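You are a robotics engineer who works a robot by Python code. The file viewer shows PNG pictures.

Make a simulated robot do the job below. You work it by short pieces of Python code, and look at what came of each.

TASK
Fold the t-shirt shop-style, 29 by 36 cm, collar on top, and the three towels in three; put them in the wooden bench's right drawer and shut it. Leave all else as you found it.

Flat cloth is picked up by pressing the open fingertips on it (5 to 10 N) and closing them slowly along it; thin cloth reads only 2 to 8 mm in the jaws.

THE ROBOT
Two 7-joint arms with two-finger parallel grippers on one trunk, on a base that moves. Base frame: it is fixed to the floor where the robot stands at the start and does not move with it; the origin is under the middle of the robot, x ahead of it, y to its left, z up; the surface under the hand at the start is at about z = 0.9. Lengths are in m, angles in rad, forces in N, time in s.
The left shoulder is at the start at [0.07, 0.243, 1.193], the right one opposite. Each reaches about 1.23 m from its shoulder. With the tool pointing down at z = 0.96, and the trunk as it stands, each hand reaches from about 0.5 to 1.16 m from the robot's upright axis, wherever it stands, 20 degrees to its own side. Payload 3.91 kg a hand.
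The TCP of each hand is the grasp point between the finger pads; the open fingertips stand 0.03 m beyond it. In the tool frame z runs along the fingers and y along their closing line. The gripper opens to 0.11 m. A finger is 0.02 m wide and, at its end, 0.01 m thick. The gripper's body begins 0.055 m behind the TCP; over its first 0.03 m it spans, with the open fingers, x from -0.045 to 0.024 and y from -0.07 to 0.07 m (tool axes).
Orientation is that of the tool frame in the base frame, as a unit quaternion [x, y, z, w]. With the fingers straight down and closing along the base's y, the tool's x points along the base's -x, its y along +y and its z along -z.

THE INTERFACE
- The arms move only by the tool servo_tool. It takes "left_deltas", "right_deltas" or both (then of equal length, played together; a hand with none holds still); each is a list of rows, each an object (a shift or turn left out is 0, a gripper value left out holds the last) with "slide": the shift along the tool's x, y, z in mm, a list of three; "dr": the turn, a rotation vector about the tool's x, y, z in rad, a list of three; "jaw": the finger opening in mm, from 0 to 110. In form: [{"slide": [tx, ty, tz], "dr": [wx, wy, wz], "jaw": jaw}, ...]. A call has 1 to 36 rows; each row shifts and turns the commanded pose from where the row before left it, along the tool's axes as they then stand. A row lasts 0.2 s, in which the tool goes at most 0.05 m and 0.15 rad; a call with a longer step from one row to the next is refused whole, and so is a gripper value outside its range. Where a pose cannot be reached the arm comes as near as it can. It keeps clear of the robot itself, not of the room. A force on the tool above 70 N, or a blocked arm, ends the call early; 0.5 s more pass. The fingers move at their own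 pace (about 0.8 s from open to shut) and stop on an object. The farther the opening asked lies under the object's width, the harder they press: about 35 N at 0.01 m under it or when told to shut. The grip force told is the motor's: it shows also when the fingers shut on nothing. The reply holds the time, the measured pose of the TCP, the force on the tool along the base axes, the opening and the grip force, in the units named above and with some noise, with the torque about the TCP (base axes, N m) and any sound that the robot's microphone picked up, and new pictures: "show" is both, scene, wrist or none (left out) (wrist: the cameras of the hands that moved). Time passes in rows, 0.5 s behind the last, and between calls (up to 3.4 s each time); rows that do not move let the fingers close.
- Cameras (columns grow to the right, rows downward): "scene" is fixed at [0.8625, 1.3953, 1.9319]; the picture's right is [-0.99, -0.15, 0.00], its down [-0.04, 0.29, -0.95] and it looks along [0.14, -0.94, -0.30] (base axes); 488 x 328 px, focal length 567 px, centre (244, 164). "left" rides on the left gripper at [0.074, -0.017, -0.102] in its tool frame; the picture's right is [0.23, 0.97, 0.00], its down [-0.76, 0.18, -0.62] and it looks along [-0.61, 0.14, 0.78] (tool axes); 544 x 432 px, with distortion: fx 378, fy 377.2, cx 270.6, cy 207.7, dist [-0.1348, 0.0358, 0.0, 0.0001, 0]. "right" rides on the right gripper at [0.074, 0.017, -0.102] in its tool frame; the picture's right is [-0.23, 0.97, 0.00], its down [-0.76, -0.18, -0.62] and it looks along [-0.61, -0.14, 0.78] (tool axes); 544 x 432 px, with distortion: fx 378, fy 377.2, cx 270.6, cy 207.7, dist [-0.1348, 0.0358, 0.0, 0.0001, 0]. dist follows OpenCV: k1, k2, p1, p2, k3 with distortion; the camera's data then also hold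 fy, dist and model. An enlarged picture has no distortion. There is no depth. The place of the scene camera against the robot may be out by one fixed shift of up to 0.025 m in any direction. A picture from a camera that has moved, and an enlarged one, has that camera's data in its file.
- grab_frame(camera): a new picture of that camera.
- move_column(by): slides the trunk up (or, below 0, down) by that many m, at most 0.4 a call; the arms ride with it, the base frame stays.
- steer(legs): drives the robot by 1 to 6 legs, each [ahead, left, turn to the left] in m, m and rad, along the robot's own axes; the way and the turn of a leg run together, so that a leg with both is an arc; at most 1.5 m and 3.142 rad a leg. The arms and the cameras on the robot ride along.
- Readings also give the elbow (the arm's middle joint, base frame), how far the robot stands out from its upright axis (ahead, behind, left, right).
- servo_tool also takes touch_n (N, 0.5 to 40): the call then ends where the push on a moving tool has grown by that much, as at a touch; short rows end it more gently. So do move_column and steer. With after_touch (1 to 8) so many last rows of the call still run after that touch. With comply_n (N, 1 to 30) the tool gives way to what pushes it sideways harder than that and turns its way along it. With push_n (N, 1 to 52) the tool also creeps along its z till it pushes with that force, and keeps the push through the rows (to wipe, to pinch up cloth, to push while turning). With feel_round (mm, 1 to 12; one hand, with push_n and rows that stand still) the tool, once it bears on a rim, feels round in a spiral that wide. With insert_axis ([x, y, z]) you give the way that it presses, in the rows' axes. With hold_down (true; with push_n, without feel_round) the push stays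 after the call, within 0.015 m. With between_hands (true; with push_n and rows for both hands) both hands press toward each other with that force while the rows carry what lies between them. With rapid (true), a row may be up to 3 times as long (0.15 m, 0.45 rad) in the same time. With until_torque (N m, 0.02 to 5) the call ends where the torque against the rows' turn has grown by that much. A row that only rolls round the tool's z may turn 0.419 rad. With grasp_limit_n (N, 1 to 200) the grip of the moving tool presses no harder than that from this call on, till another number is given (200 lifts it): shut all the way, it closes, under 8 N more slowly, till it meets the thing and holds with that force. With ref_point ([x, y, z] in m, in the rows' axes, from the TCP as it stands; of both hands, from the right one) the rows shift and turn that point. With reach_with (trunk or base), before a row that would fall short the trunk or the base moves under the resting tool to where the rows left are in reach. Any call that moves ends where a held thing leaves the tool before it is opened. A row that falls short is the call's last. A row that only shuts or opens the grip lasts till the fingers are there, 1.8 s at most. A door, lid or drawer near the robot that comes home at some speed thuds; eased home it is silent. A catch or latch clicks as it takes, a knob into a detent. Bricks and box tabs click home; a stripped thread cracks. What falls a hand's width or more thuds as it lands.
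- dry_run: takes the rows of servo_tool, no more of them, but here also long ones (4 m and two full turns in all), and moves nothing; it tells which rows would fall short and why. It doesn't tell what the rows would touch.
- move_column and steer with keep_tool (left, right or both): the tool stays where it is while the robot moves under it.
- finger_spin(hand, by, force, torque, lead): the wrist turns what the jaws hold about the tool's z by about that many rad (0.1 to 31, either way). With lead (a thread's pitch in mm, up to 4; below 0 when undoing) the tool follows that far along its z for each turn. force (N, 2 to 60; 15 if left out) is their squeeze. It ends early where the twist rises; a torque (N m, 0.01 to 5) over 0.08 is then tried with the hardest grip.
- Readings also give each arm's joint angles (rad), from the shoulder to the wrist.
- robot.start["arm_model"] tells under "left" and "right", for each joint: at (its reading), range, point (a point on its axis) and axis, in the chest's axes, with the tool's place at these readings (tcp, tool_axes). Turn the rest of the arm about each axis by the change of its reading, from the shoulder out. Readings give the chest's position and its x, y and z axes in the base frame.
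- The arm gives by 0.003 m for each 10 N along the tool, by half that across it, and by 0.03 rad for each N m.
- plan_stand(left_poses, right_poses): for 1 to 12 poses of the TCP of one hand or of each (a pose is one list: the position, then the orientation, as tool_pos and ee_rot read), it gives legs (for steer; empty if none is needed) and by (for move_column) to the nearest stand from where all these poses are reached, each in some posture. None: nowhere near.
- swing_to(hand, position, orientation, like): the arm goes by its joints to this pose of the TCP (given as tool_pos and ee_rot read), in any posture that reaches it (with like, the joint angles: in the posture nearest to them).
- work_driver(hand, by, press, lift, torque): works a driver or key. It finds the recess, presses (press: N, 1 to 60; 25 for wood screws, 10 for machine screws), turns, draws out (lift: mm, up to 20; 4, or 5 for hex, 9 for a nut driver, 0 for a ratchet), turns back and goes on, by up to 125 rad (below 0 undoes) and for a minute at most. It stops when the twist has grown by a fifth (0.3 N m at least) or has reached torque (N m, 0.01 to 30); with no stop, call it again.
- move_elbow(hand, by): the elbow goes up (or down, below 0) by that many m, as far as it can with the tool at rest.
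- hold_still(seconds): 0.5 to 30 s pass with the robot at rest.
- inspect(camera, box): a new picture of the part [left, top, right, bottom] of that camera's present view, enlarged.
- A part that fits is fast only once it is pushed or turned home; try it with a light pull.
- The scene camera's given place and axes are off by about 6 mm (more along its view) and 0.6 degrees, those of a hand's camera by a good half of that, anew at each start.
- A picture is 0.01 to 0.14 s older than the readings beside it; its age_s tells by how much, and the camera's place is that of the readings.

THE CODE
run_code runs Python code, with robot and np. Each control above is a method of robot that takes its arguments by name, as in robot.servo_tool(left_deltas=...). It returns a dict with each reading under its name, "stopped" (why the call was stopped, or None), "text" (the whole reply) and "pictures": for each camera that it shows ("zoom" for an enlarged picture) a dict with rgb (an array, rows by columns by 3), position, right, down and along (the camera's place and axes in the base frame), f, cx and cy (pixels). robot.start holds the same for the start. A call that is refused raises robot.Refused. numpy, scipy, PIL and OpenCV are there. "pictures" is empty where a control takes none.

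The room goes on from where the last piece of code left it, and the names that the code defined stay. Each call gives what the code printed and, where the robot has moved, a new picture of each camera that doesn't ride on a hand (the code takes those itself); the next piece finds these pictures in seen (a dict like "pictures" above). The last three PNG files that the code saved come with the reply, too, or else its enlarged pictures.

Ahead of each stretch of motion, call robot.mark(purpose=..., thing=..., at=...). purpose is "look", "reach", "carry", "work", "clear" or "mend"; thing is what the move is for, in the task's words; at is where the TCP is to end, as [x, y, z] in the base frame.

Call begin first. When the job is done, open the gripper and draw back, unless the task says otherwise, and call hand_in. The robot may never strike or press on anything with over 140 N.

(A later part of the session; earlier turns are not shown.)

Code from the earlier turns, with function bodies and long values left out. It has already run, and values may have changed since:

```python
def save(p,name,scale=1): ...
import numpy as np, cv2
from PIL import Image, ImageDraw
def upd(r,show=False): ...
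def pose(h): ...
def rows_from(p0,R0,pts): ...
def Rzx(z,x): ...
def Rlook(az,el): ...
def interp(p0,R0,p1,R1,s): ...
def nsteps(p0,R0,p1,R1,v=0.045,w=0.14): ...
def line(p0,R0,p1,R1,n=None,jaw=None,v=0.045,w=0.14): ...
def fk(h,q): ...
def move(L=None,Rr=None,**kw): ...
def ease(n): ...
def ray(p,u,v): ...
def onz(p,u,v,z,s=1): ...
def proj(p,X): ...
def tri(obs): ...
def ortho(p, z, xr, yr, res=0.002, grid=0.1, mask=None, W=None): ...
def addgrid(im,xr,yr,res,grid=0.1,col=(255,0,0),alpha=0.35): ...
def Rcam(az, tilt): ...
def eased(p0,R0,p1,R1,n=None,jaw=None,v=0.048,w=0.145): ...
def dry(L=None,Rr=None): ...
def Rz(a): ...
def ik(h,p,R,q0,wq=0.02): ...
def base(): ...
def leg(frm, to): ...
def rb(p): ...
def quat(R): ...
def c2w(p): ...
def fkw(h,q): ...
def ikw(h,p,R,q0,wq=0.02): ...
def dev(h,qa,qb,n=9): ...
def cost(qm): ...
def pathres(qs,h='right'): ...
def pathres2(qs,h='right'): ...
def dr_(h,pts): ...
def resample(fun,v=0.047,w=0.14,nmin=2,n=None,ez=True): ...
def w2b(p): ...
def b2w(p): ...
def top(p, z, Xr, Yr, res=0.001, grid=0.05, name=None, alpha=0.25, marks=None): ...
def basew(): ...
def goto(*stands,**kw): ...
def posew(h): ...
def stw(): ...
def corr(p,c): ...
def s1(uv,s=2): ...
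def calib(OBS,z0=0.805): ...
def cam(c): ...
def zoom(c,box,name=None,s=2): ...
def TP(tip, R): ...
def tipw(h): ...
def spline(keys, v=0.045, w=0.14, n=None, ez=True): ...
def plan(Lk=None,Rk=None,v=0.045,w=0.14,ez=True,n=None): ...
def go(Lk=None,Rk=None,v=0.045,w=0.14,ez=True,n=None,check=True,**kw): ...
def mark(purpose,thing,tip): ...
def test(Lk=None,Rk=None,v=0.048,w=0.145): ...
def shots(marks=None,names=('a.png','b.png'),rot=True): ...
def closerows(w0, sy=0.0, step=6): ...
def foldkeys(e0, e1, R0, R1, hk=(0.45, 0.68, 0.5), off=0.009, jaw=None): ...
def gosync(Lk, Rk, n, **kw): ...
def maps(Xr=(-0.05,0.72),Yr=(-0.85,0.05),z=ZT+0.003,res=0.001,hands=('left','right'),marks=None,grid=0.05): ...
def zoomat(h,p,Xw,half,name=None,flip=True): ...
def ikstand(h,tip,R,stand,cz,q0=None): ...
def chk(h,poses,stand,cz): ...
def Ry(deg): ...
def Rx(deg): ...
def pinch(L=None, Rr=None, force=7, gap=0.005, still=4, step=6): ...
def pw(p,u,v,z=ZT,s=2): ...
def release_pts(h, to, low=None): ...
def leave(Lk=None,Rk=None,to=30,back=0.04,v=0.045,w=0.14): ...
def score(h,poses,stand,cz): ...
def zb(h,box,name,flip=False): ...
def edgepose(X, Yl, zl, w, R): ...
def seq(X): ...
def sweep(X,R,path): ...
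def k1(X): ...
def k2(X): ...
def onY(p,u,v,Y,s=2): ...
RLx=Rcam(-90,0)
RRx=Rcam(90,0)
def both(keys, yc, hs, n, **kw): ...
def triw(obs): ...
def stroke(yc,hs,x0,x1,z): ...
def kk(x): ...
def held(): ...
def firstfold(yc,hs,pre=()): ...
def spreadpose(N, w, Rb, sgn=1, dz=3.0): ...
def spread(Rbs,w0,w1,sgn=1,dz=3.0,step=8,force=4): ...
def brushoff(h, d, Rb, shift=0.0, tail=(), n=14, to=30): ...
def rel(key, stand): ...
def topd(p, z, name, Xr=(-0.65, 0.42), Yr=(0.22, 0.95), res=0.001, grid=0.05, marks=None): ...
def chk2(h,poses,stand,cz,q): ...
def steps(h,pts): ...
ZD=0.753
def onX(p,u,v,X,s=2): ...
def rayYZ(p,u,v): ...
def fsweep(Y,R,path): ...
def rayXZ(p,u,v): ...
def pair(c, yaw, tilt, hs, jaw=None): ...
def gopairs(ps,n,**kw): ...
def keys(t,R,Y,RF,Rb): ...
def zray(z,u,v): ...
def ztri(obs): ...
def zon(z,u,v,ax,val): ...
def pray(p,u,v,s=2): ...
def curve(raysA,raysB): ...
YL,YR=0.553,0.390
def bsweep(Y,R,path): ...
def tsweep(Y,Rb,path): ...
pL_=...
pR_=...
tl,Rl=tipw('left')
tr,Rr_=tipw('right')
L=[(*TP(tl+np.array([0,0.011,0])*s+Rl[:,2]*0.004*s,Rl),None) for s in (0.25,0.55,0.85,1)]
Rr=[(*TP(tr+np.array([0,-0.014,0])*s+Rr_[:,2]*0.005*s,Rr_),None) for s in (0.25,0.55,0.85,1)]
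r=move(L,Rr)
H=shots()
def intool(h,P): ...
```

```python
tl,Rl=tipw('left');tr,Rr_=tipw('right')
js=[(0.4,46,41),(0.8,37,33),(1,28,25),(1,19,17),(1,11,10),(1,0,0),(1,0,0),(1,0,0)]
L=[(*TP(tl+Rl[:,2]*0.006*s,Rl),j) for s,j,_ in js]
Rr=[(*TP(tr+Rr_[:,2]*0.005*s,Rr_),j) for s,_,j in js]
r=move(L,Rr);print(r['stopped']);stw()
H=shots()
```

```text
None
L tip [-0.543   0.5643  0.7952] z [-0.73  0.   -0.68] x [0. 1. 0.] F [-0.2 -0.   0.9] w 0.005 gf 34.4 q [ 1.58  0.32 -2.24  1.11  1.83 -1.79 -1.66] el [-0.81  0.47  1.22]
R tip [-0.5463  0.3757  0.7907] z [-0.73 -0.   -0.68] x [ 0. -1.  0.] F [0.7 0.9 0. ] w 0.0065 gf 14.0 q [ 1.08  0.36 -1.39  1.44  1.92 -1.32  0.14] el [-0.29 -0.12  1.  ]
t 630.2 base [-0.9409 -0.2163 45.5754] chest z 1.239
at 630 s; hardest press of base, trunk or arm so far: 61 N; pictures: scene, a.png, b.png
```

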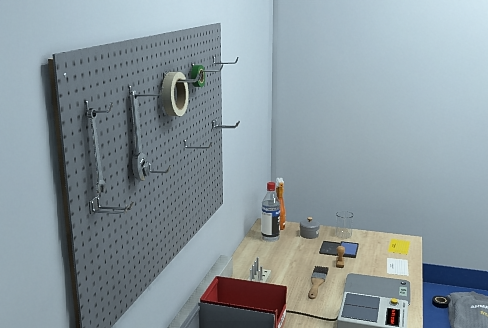

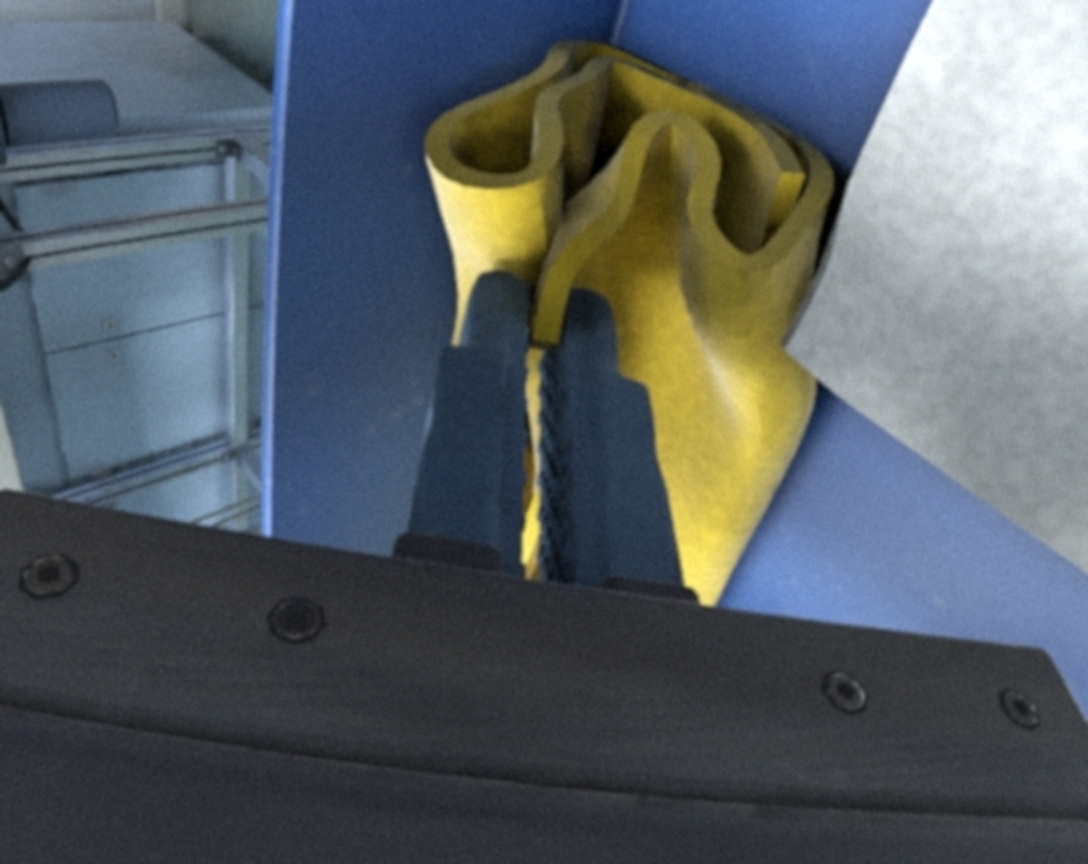

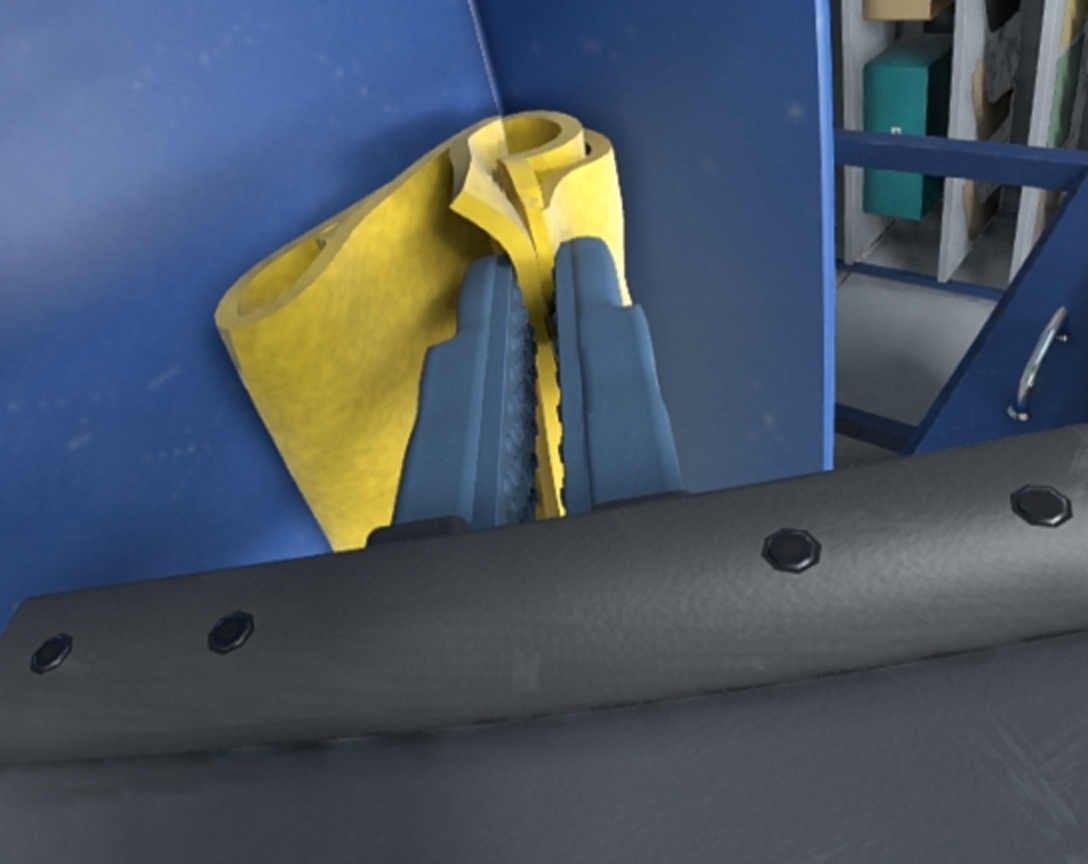

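```python
hm=0.0938
ps=[pair((-0.540,0.470,0.825),0,-44,hm),pair((-0.530,0.468,0.865),0,-38,hm),pair((-0.518,0.455,0.905),0,-33,hm)]
r=gopairs(ps,10);print(r['stopped']);stw()
H=shots()
```

```text
None
L tip [-0.5193  0.5486  0.9047] z [-0.54 -0.   -0.84] x [-0.  1. -0.] F [-0.4  0.1  0. ] w 0.005 gf 35.5 q [ 1.74  0.44 -2.14  1.33  1.85 -1.7  -1.58] el [-0.86  0.5   1.3 ]
R tip [-0.5184  0.3611  0.9049] z [-0.55  0.   -0.84] x [-0. -1.  0.] F [ 0.3  0.7 -0.3] w 0.0065 gf 13.6 q [ 1.26  0.42 -1.42  1.62  1.82 -1.39  0.36] el [-0.25 -0.12  1.09]
t 632.7 base [-0.9409 -0.2163 45.5754] chest z 1.2392
at 634 s; hardest press of base, trunk or arm so far: 61 N; pictures: scene, a.png, b.png
```

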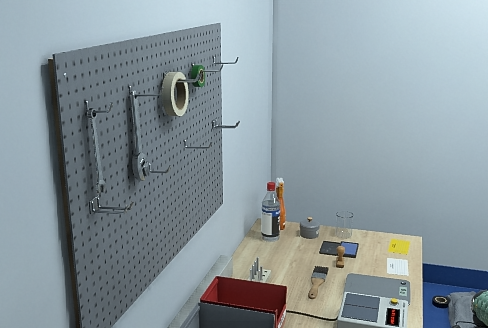

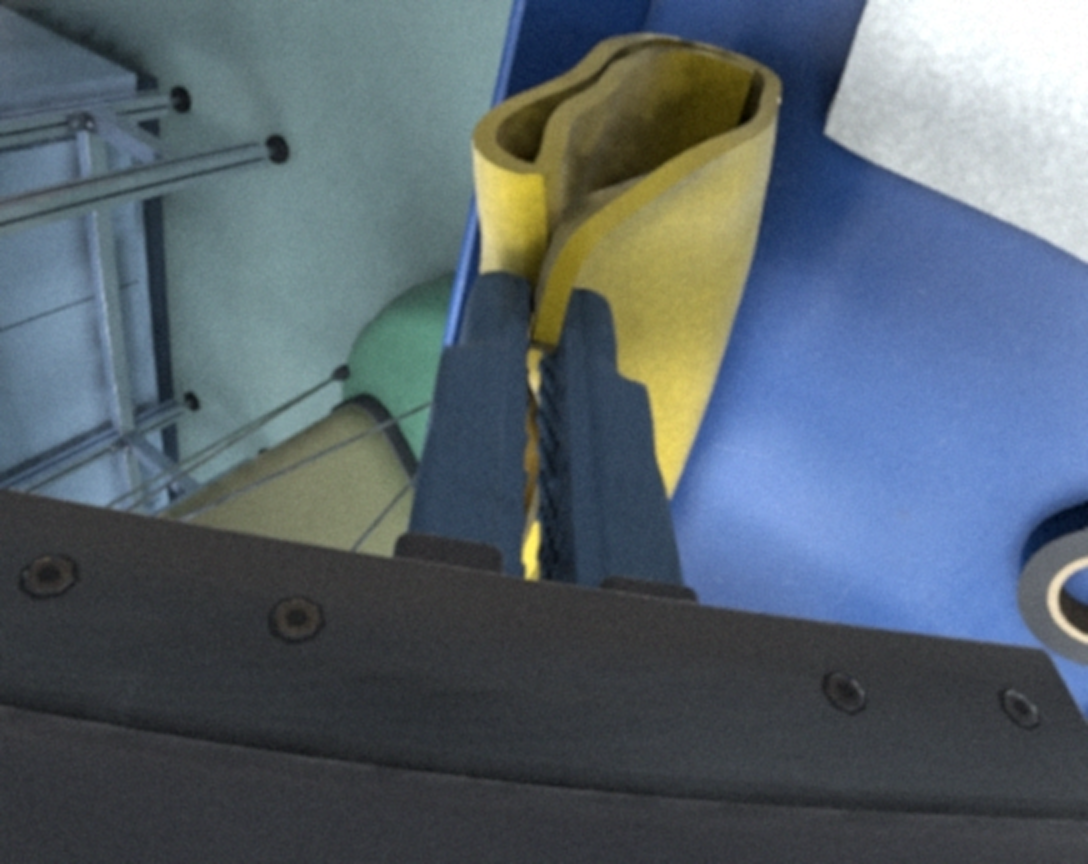

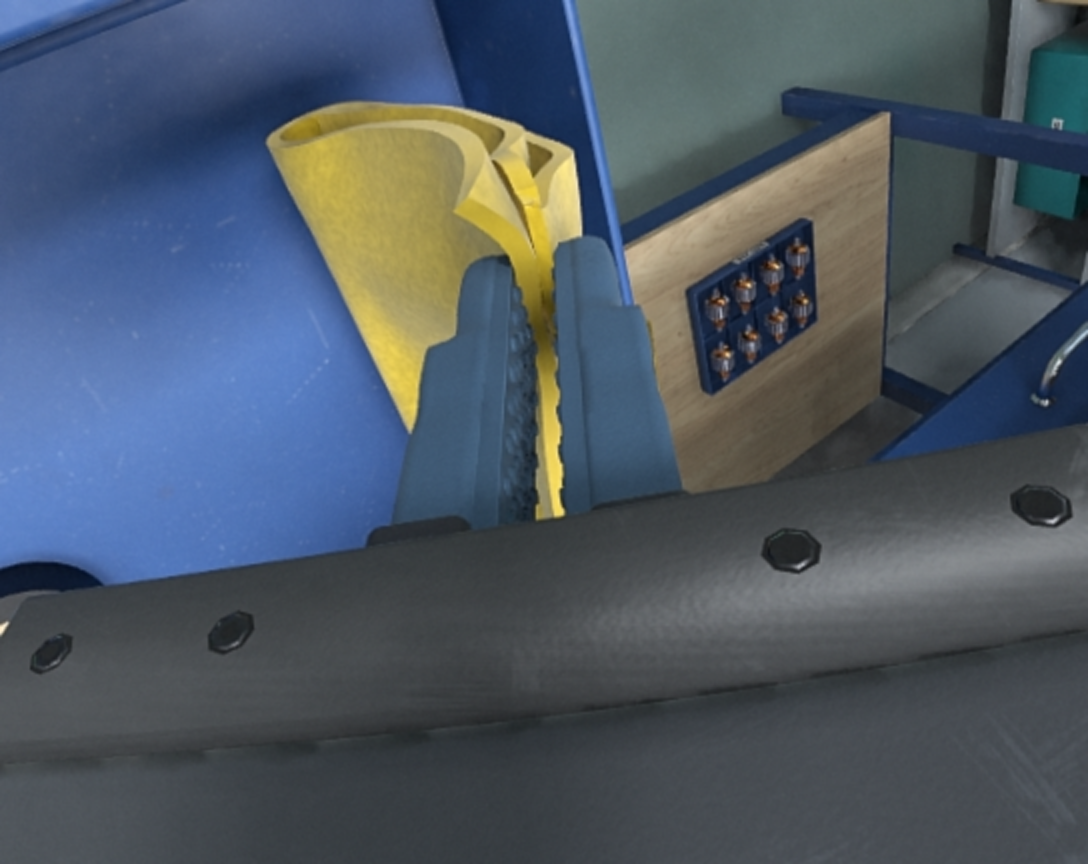

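```python
x1=zb('left',[220,5,410,157],'a.png');x2=zb('right',[125,30,315,182],'b.png')
for Yv in (0.328,0.333,0.338):
    print('R',Yv,[onY(H['right'],*uv,Yv).round(3)[[0,2]] for uv in [(270,143),(360,104),(460,110),(572,152),(458,208),(510,150)]])
for Yv in (0.578,0.583,0.588):
    print('L',Yv,[onY(H['left'],*uv,Yv).round(3)[[0,2]] for uv in [(778,100),(745,72),(650,35),(476,135),(540,172),(700,150),(570,240)]])
```

```text
R 0.328 [array([-0.491,  0.841]), array([-0.515,  0.84 ]), array([-0.523,  0.88 ]), array([-0.519,  0.926]), array([-0.498,  0.927]), array([-0.515,  0.914])]
R 0.333 [array([-0.496,  0.818]), array([-0.522,  0.817]), array([-0.531,  0.862]), array([-0.527,  0.913]), array([-0.503,  0.914]), array([-0.522,  0.9  ])]
R 0.338 [array([-0.5  ,  0.795]), array([-0.53 ,  0.794]), array([-0.539,  0.844]), array([-0.534,  0.901]), array([-0.507,  0.902]), array([-0.529,  0.886])]
L 0.578 [array([-0.524,  0.772]), array([-0.544,  0.747]), array([-0.583,  0.747]), array([-0.543,  0.906]), array([-0.527,  0.909]), array([-0.516,  0.858]), array([-0.509,  0.928])]
L 0.583 [array([-0.518,  0.798]), array([-0.536,  0.777]), array([-0.57 ,  0.776]), array([-0.535,  0.918]), array([-0.52 ,  0.921]), array([-0.511,  0.876]), array([-0.504,  0.938])]
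L 0.588 [array([-0.511,  0.825]), array([-0.527,  0.806]), array([-0.558,  0.806]), array([-0.527,  0.931]), array([-0.514,  0.933]), array([-0.505,  0.893]), array([-0.5  ,  0.948])]
at 634 s; hardest press of base, trunk or arm so far: 61 N; pictures: a.png, b.png
```

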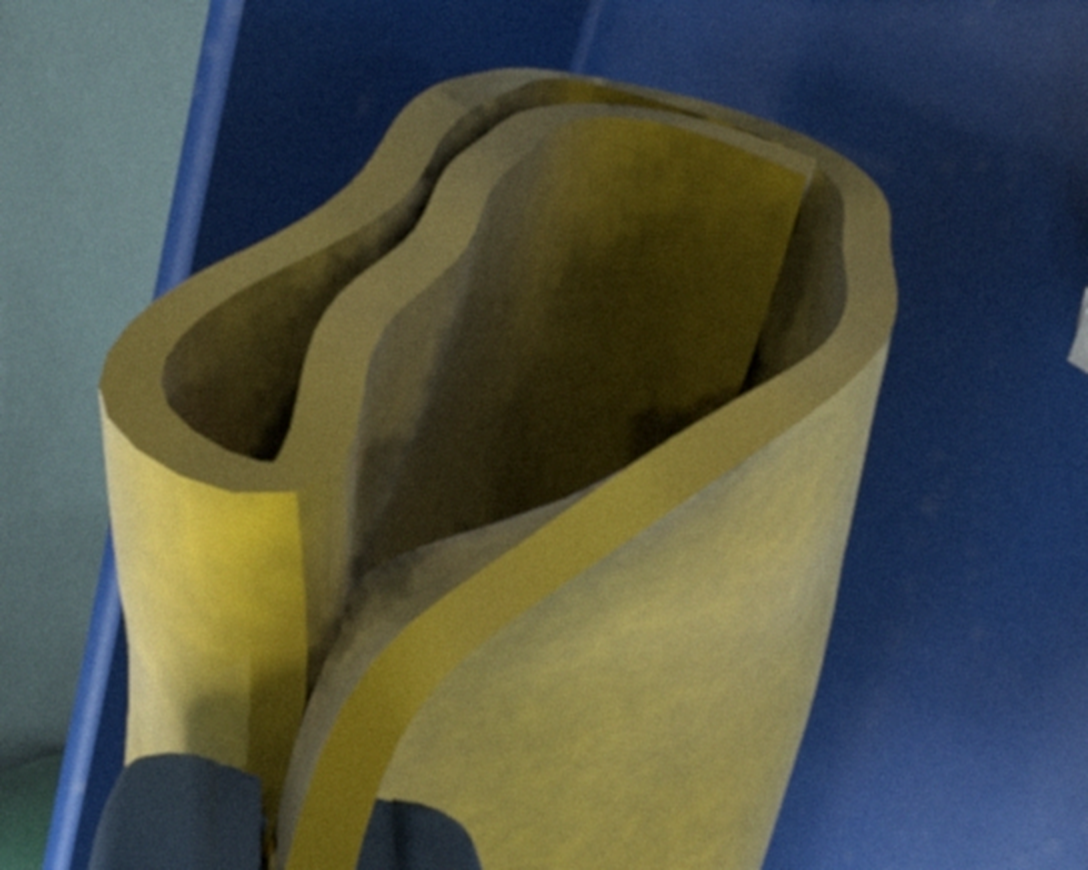

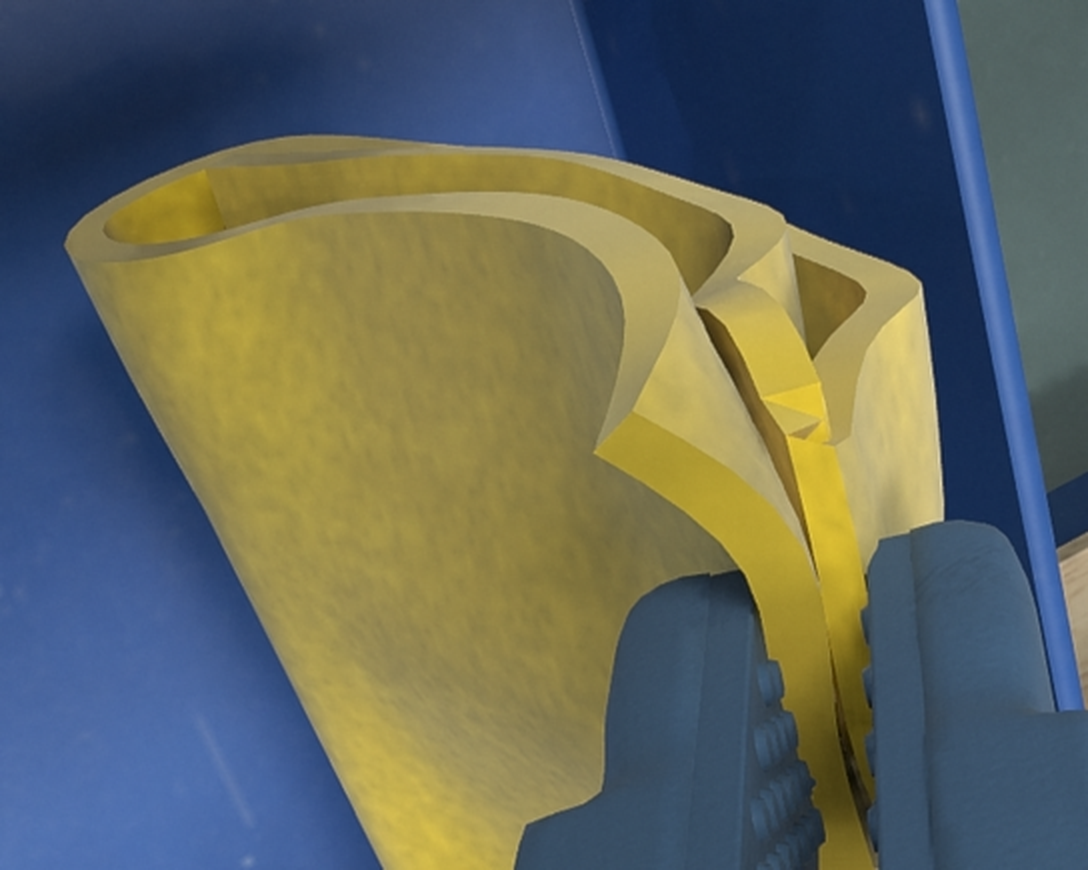

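```python
yc4=0.438
ps=[pair((-0.508,yc4+0.003,0.882),0,-33,hm),pair((-0.503,yc4,0.860),0,-33,hm),pair((-0.487,yc4,0.842),0,-35,hm),pair((-0.458,yc4,0.822),0,-37,hm),pair((-0.432,yc4,0.803),0,-38,hm)]
r=gopairs(ps,14);print(r['stopped']);stw()
H=shots()
i1=topd(H['left'],ZD+0.012,None,(-0.65,-0.25),(0.25,0.70));i2=topd(H['right'],ZD+0.012,None,(-0.65,-0.25),(0.25,0.70))
Image.fromarray(np.hstack([i1,i2])).save('c.png')
```

```text
None
L tip [-0.4307  0.5317  0.8035] z [-0.61  0.   -0.79] x [-0.    1.    0.01] F [-0.1  0.1  0.4] w 0.005 gf 34.9 q [ 1.55  0.19 -2.15  0.95  1.84 -1.74 -1.67] el [-0.75  0.44  1.21]
R tip [-0.4321  0.345   0.8034] z [-0.61  0.   -0.79] x [ 0. -1. -0.] F [ 0.3  0.5 -0.2] w 0.0065 gf 12.9 q [ 1.16  0.47 -1.42  1.44  1.86 -1.38  0.08] el [-0.25 -0.16  1.05]
t 637.5 base [-0.9409 -0.2163 45.5754] chest z 1.2389
at 637 s; hardest press of base, trunk or arm so far: 61 N; pictures: scene, a.png, b.png, c.png
```

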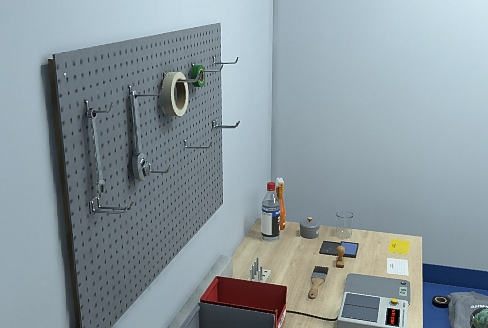

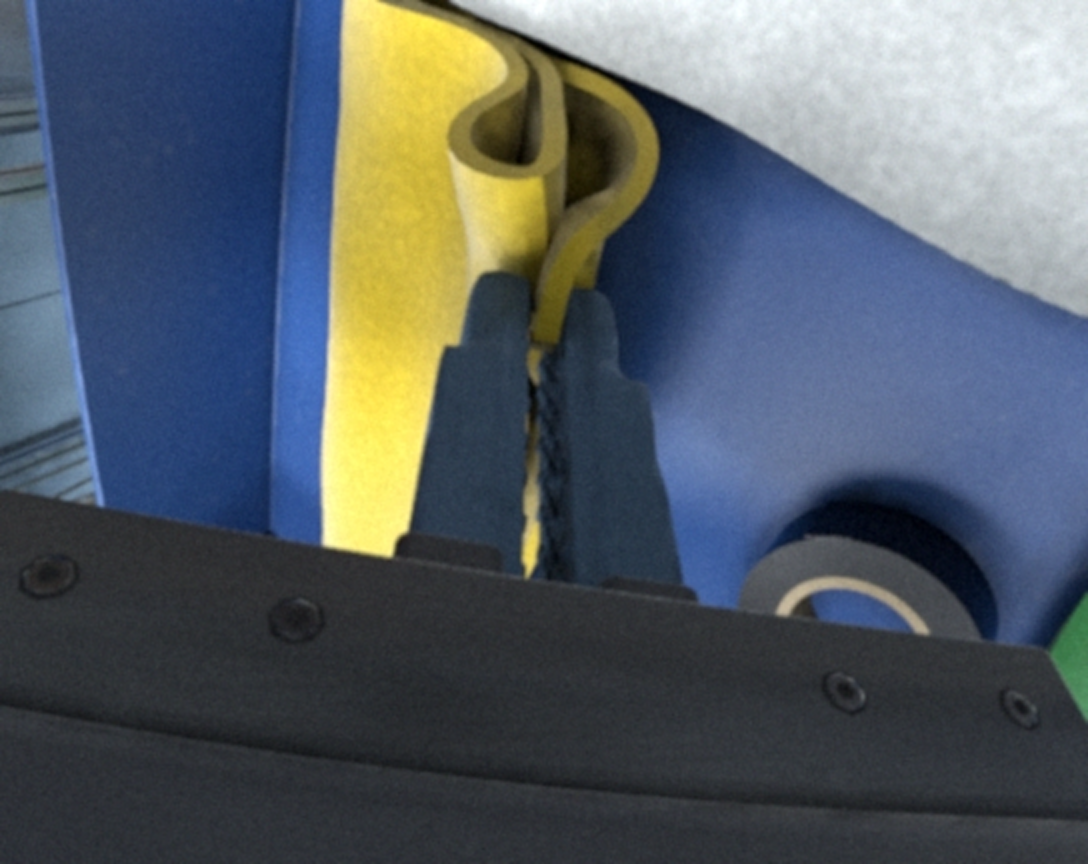

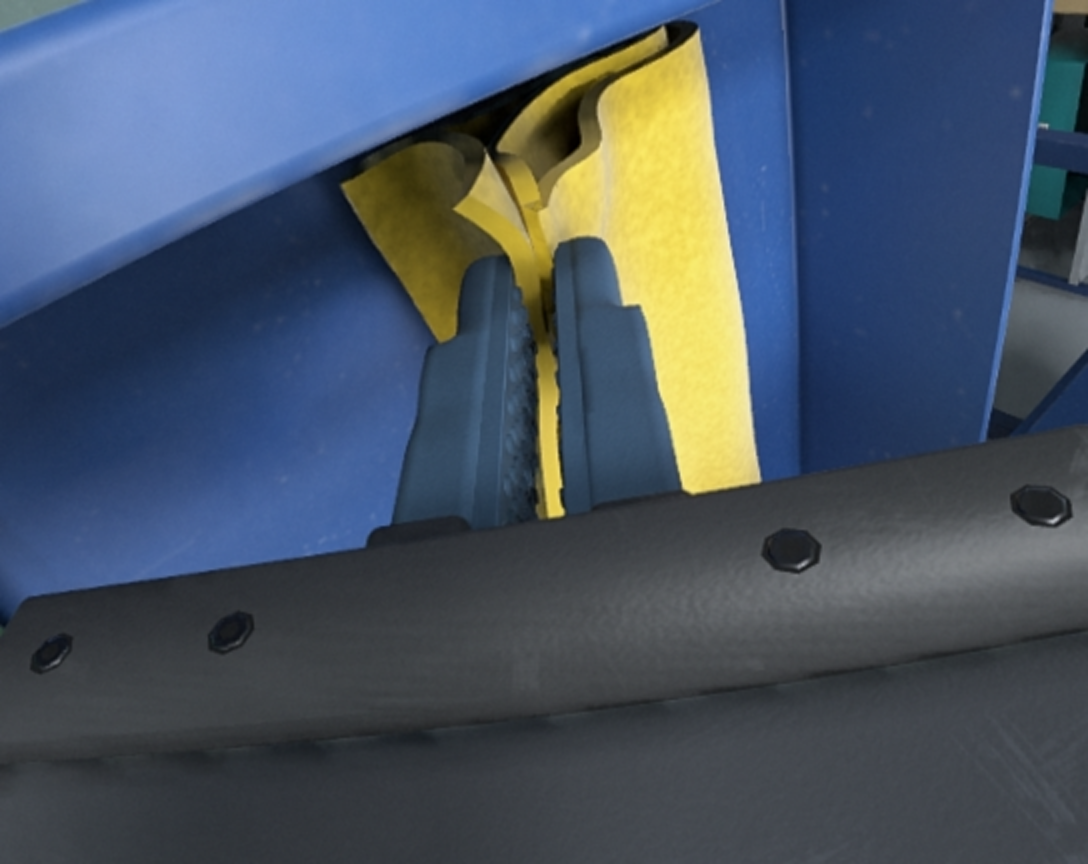

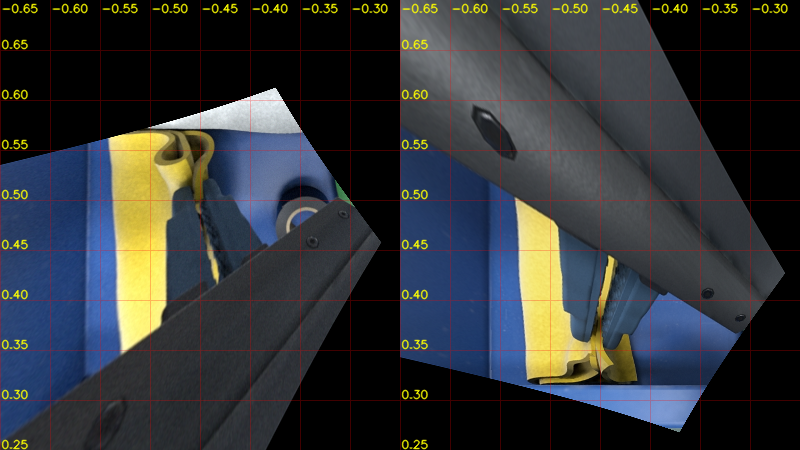

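```python
x1=zb('left',[160,0,360,160],'a.png');x2=zb('right',[160,0,370,168],'b.png')
for Yv in (0.316,0.320,0.324):
    print('R',Yv,[onY(H['right'],*uv,Yv).round(3)[[0,2]] for uv in [(343,185),(420,140),(478,145),(460,207),(497,148),(540,205),(595,140),(605,85),(697,25),(668,28)]])
for Yv in (0.563,0.567,0.571):
    print('L',Yv,[onY(H['left'],*uv,Yv).round(3)[[0,2]] for uv in [(342,2),(520,70),(450,140),(545,175),(570,65),(657,150),(600,215),(560,245)]])
```

```text
R 0.316 [array([-0.409,  0.778]), array([-0.43 ,  0.773]), array([-0.433,  0.791]), array([-0.415,  0.814]), array([-0.434,  0.797]), array([-0.421,  0.826]), array([-0.444,  0.814]), array([-0.468,  0.79 ]), array([-0.511,  0.776]), array([-0.508,  0.769])]
R 0.32 [array([-0.414,  0.766]), array([-0.436,  0.76 ]), array([-0.44 ,  0.779]), array([-0.419,  0.804]), array([-0.44 ,  0.786]), array([-0.426,  0.818]), array([-0.451,  0.804]), array([-0.477,  0.778]), array([-0.525,  0.763]), array([-0.521,  0.756])]
R 0.324 [array([-0.418,  0.753]), array([-0.443,  0.747]), array([-0.446,  0.768]), array([-0.424,  0.795]), array([-0.447,  0.775]), array([-0.432,  0.81 ]), array([-0.458,  0.795]), array([-0.487,  0.766]), array([-0.538,  0.75 ]), array([-0.534,  0.742])]
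L 0.563 [array([-0.538,  0.769]), array([-0.479,  0.763]), array([-0.451,  0.818]), array([-0.434,  0.813]), array([-0.48,  0.74]), array([-0.433,  0.775]), array([-0.419,  0.817]), array([-0.416,  0.832])]
L 0.567 [array([-0.522,  0.782]), array([-0.469,  0.777]), array([-0.443,  0.827]), array([-0.428,  0.822]), array([-0.47 ,  0.756]), array([-0.427,  0.788]), array([-0.415,  0.826]), array([-0.412,  0.84 ])]
L 0.571 [array([-0.507,  0.796]), array([-0.459,  0.791]), array([-0.436,  0.836]), array([-0.422,  0.832]), array([-0.46 ,  0.772]), array([-0.421,  0.801]), array([-0.41 ,  0.835]), array([-0.407,  0.847])]
at 637 s; hardest press of base, trunk or arm so far: 61 N; pictures: a.png, b.png
```

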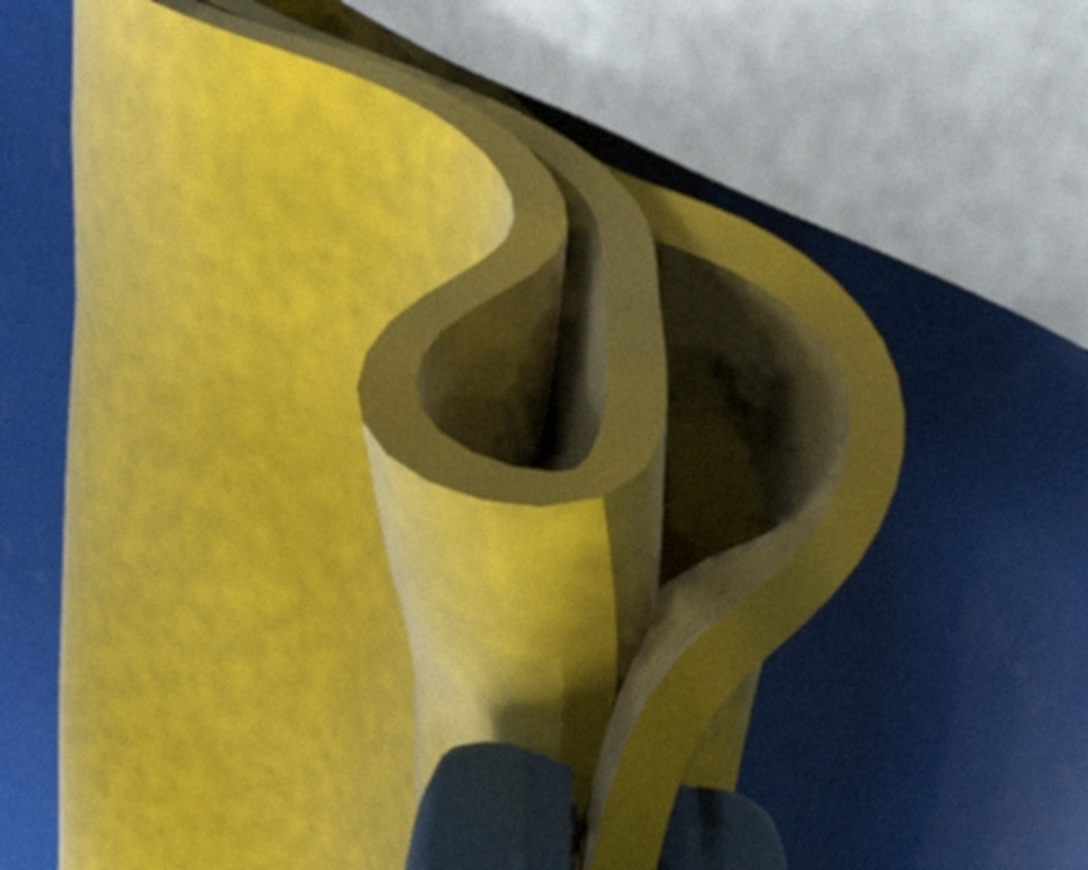

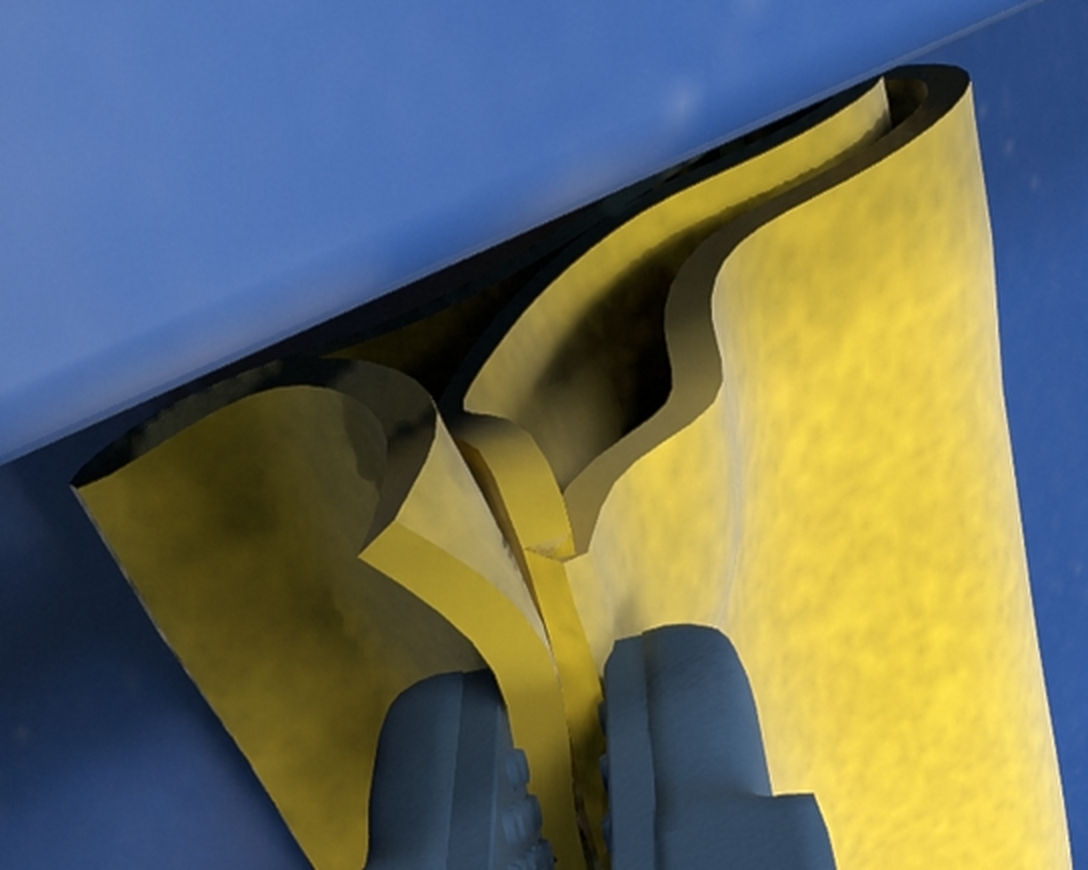

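```python
ps=[pair((-0.428,yc4,0.828),0,-37,hm),pair((-0.425,yc4,0.858),0,-35,hm)]
r=gopairs(ps,6);print(r['stopped']);stw()
H=shots()
i1=topd(H['left'],ZD+0.008,None,(-0.65,-0.25),(0.25,0.70));i2=topd(H['right'],ZD+0.008,None,(-0.65,-0.25),(0.25,0.70))
Image.fromarray(np.hstack([i1,i2])).save('c.png')
```

```text
None
L tip [-0.425   0.5321  0.8572] z [-0.58 -0.   -0.82] x [-0.  1. -0.] F [-0.4  0.   0.3] w 0.005 gf 34.6 q [ 1.62  0.22 -2.14  1.02  1.87 -1.74 -1.66] el [-0.76  0.44  1.25]
R tip [-0.4245  0.3444  0.8577] z [-0.58 -0.01 -0.82] x [ 0.   -1.    0.01] F [ 0.5  0.7 -0.3] w 0.0065 gf 12.8 q [ 1.23  0.48 -1.42  1.48  1.87 -1.42  0.15] el [-0.24 -0.16  1.08]
t 639.2 base [-0.9409 -0.2163 45.5754] chest z 1.2394
at 640 s; hardest press of base, trunk or arm so far: 61 N; pictures: scene, a.png, b.png, c.png
```

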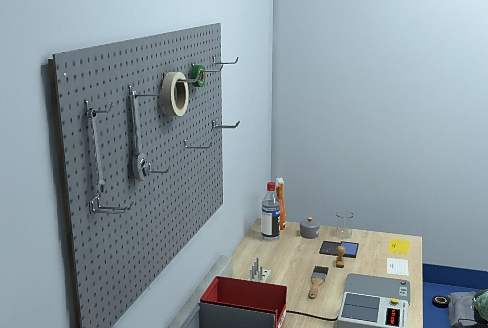

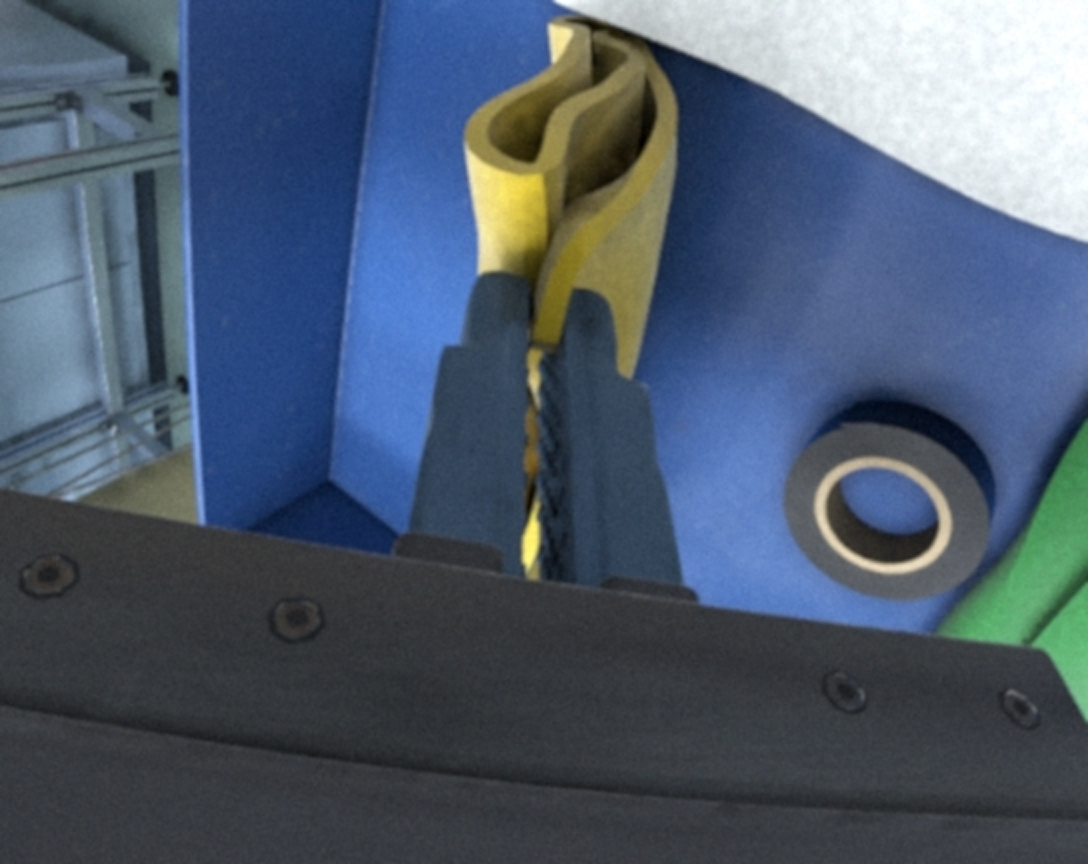

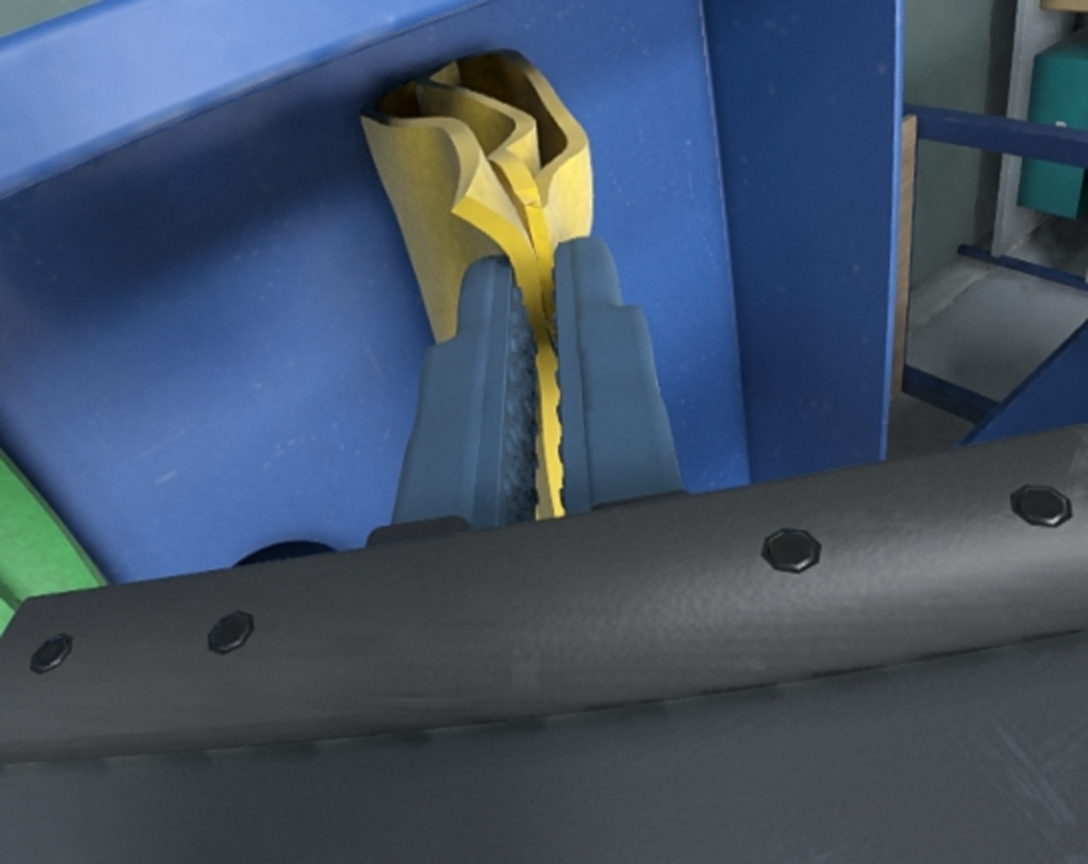

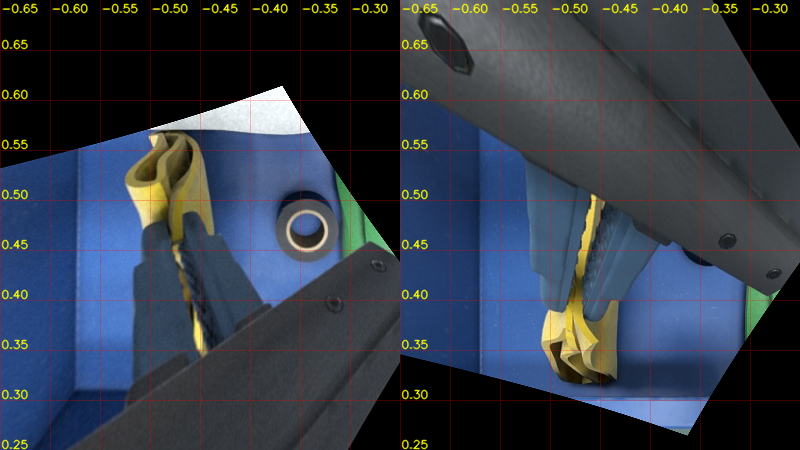

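```python
ps=[pair((-0.450,yc4,0.890),0,-35,hm),pair((-0.505,yc4,0.903),0,-35,hm),pair((-0.533,yc4,0.890),0,-37,hm),pair((-0.518,yc4,0.872),0,-39,hm),pair((-0.485,yc4,0.856),0,-41,hm),pair((-0.445,yc4,0.833),0,-42,hm)]
r=gopairs(ps,18);print(r['stopped']);stw()
H=shots()
i1=topd(H['left'],ZD+0.008,None,(-0.65,-0.25),(0.25,0.70));i2=topd(H['right'],ZD+0.008,None,(-0.65,-0.25),(0.25,0.70))
Image.fromarray(np.hstack([i1,i2])).save('c.png')
```

```text
None
L tip [-0.4445  0.5325  0.8332] z [-0.67  0.   -0.75] x [0. 1. 0.] F [-0.4 -0.1  0. ] w 0.0047 gf 34.5 q [ 1.59  0.2  -2.18  0.98  1.86 -1.8  -1.68] el [-0.75  0.44  1.23]
R tip [-0.4447  0.344   0.8329] z [-0.67  0.01 -0.75] x [-0.   -1.   -0.01] F [ 0.2  0.8 -0.4] w 0.0065 gf 13.8 q [ 1.15  0.47 -1.38  1.46  1.92 -1.4   0.1 ] el [-0.25 -0.16  1.05]
t 643.6 base [-0.9409 -0.2163 45.5754] chest z 1.2409
at 644 s; hardest press of base, trunk or arm so far: 61 N; pictures: scene, a.png, b.png, c.png
```

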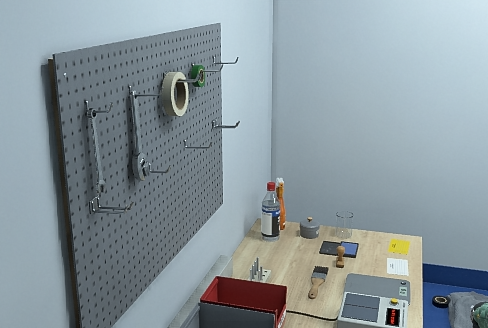

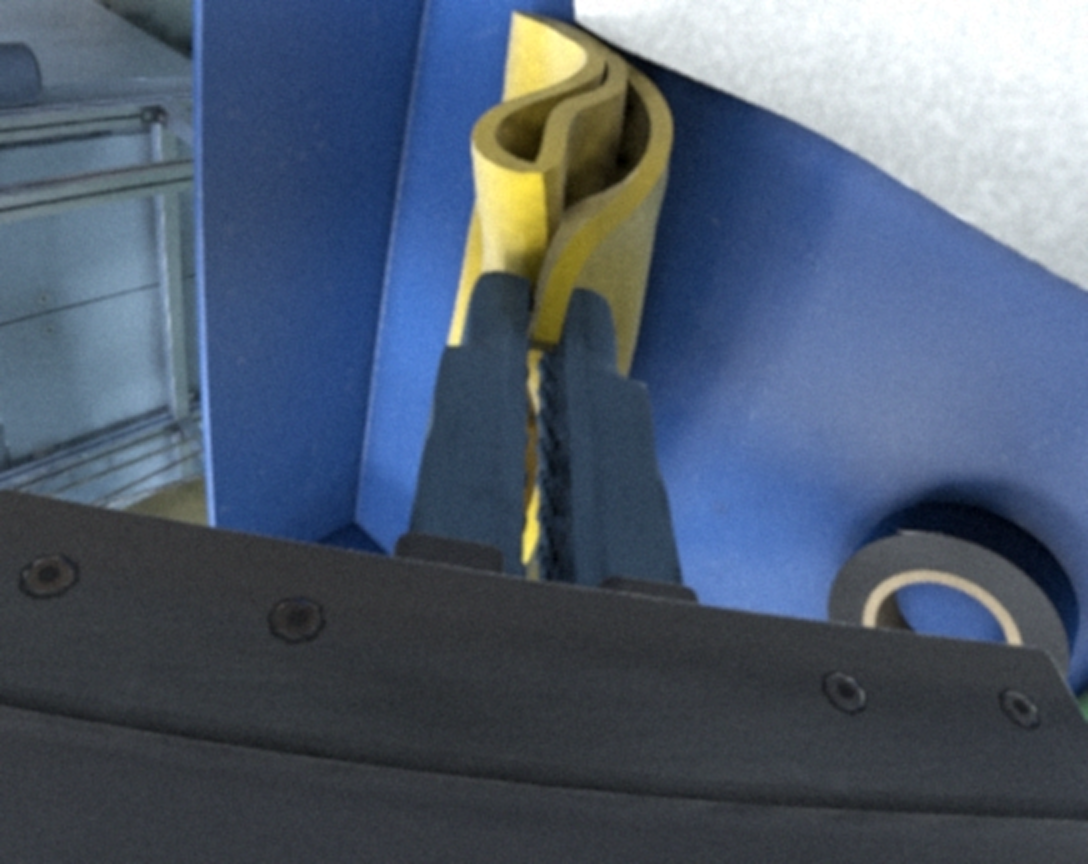

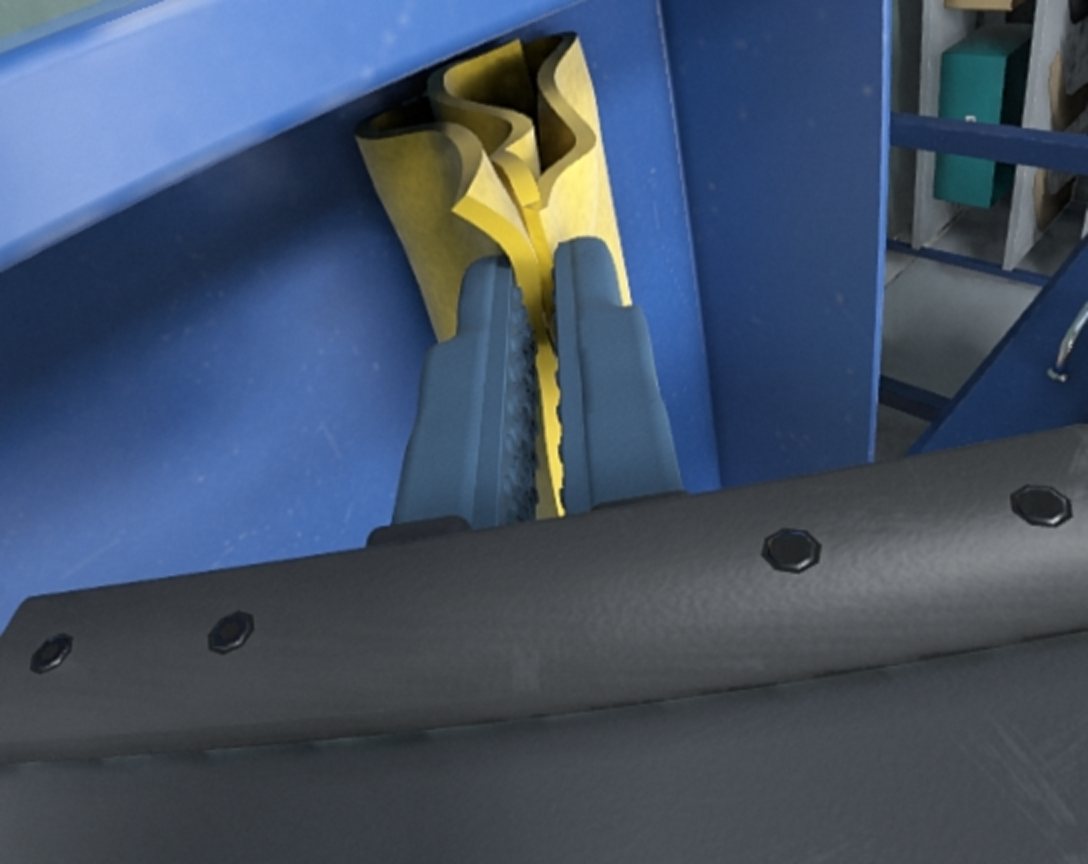

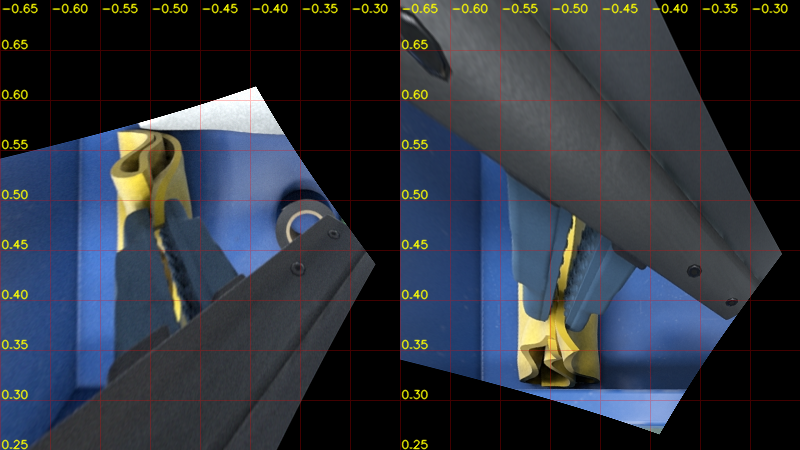

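```python
ps=[pair((-0.415,yc4,0.820),0,-42,hm),pair((-0.388,yc4,0.800),0,-42,hm)]
r=gopairs(ps,6);print(r['stopped']);stw()
H=shots()
i1=topd(H['left'],ZD+0.008,None,(-0.65,-0.25),(0.25,0.70));i2=topd(H['right'],ZD+0.008,None,(-0.65,-0.25),(0.25,0.70))
Image.fromarray(np.hstack([i1,i2])).save('c.png')
```

```text
None
L tip [-0.3889  0.5309  0.8008] z [-0.67 -0.01 -0.74] x [-0.01  1.   -0.  ] F [-0.1 -0.   0.3] w 0.0047 gf 34.6 q [ 1.48  0.05 -2.16  0.67  1.84 -1.85 -1.79] el [-0.69  0.38  1.17]
R tip [-0.3878  0.344   0.7999] z [-0.67 -0.   -0.74] x [ 0. -1.  0.] F [ 0.3  0.6 -0.2] w 0.0065 gf 12.9 q [ 1.15  0.47 -1.39  1.32  1.94 -1.45 -0.03] el [-0.25 -0.16  1.04]
t 646.0 base [-0.9409 -0.2163 45.5754] chest z 1.2386
at 646 s; hardest press of base, trunk or arm so far: 61 N; pictures: scene, a.png, b.png, c.png
```

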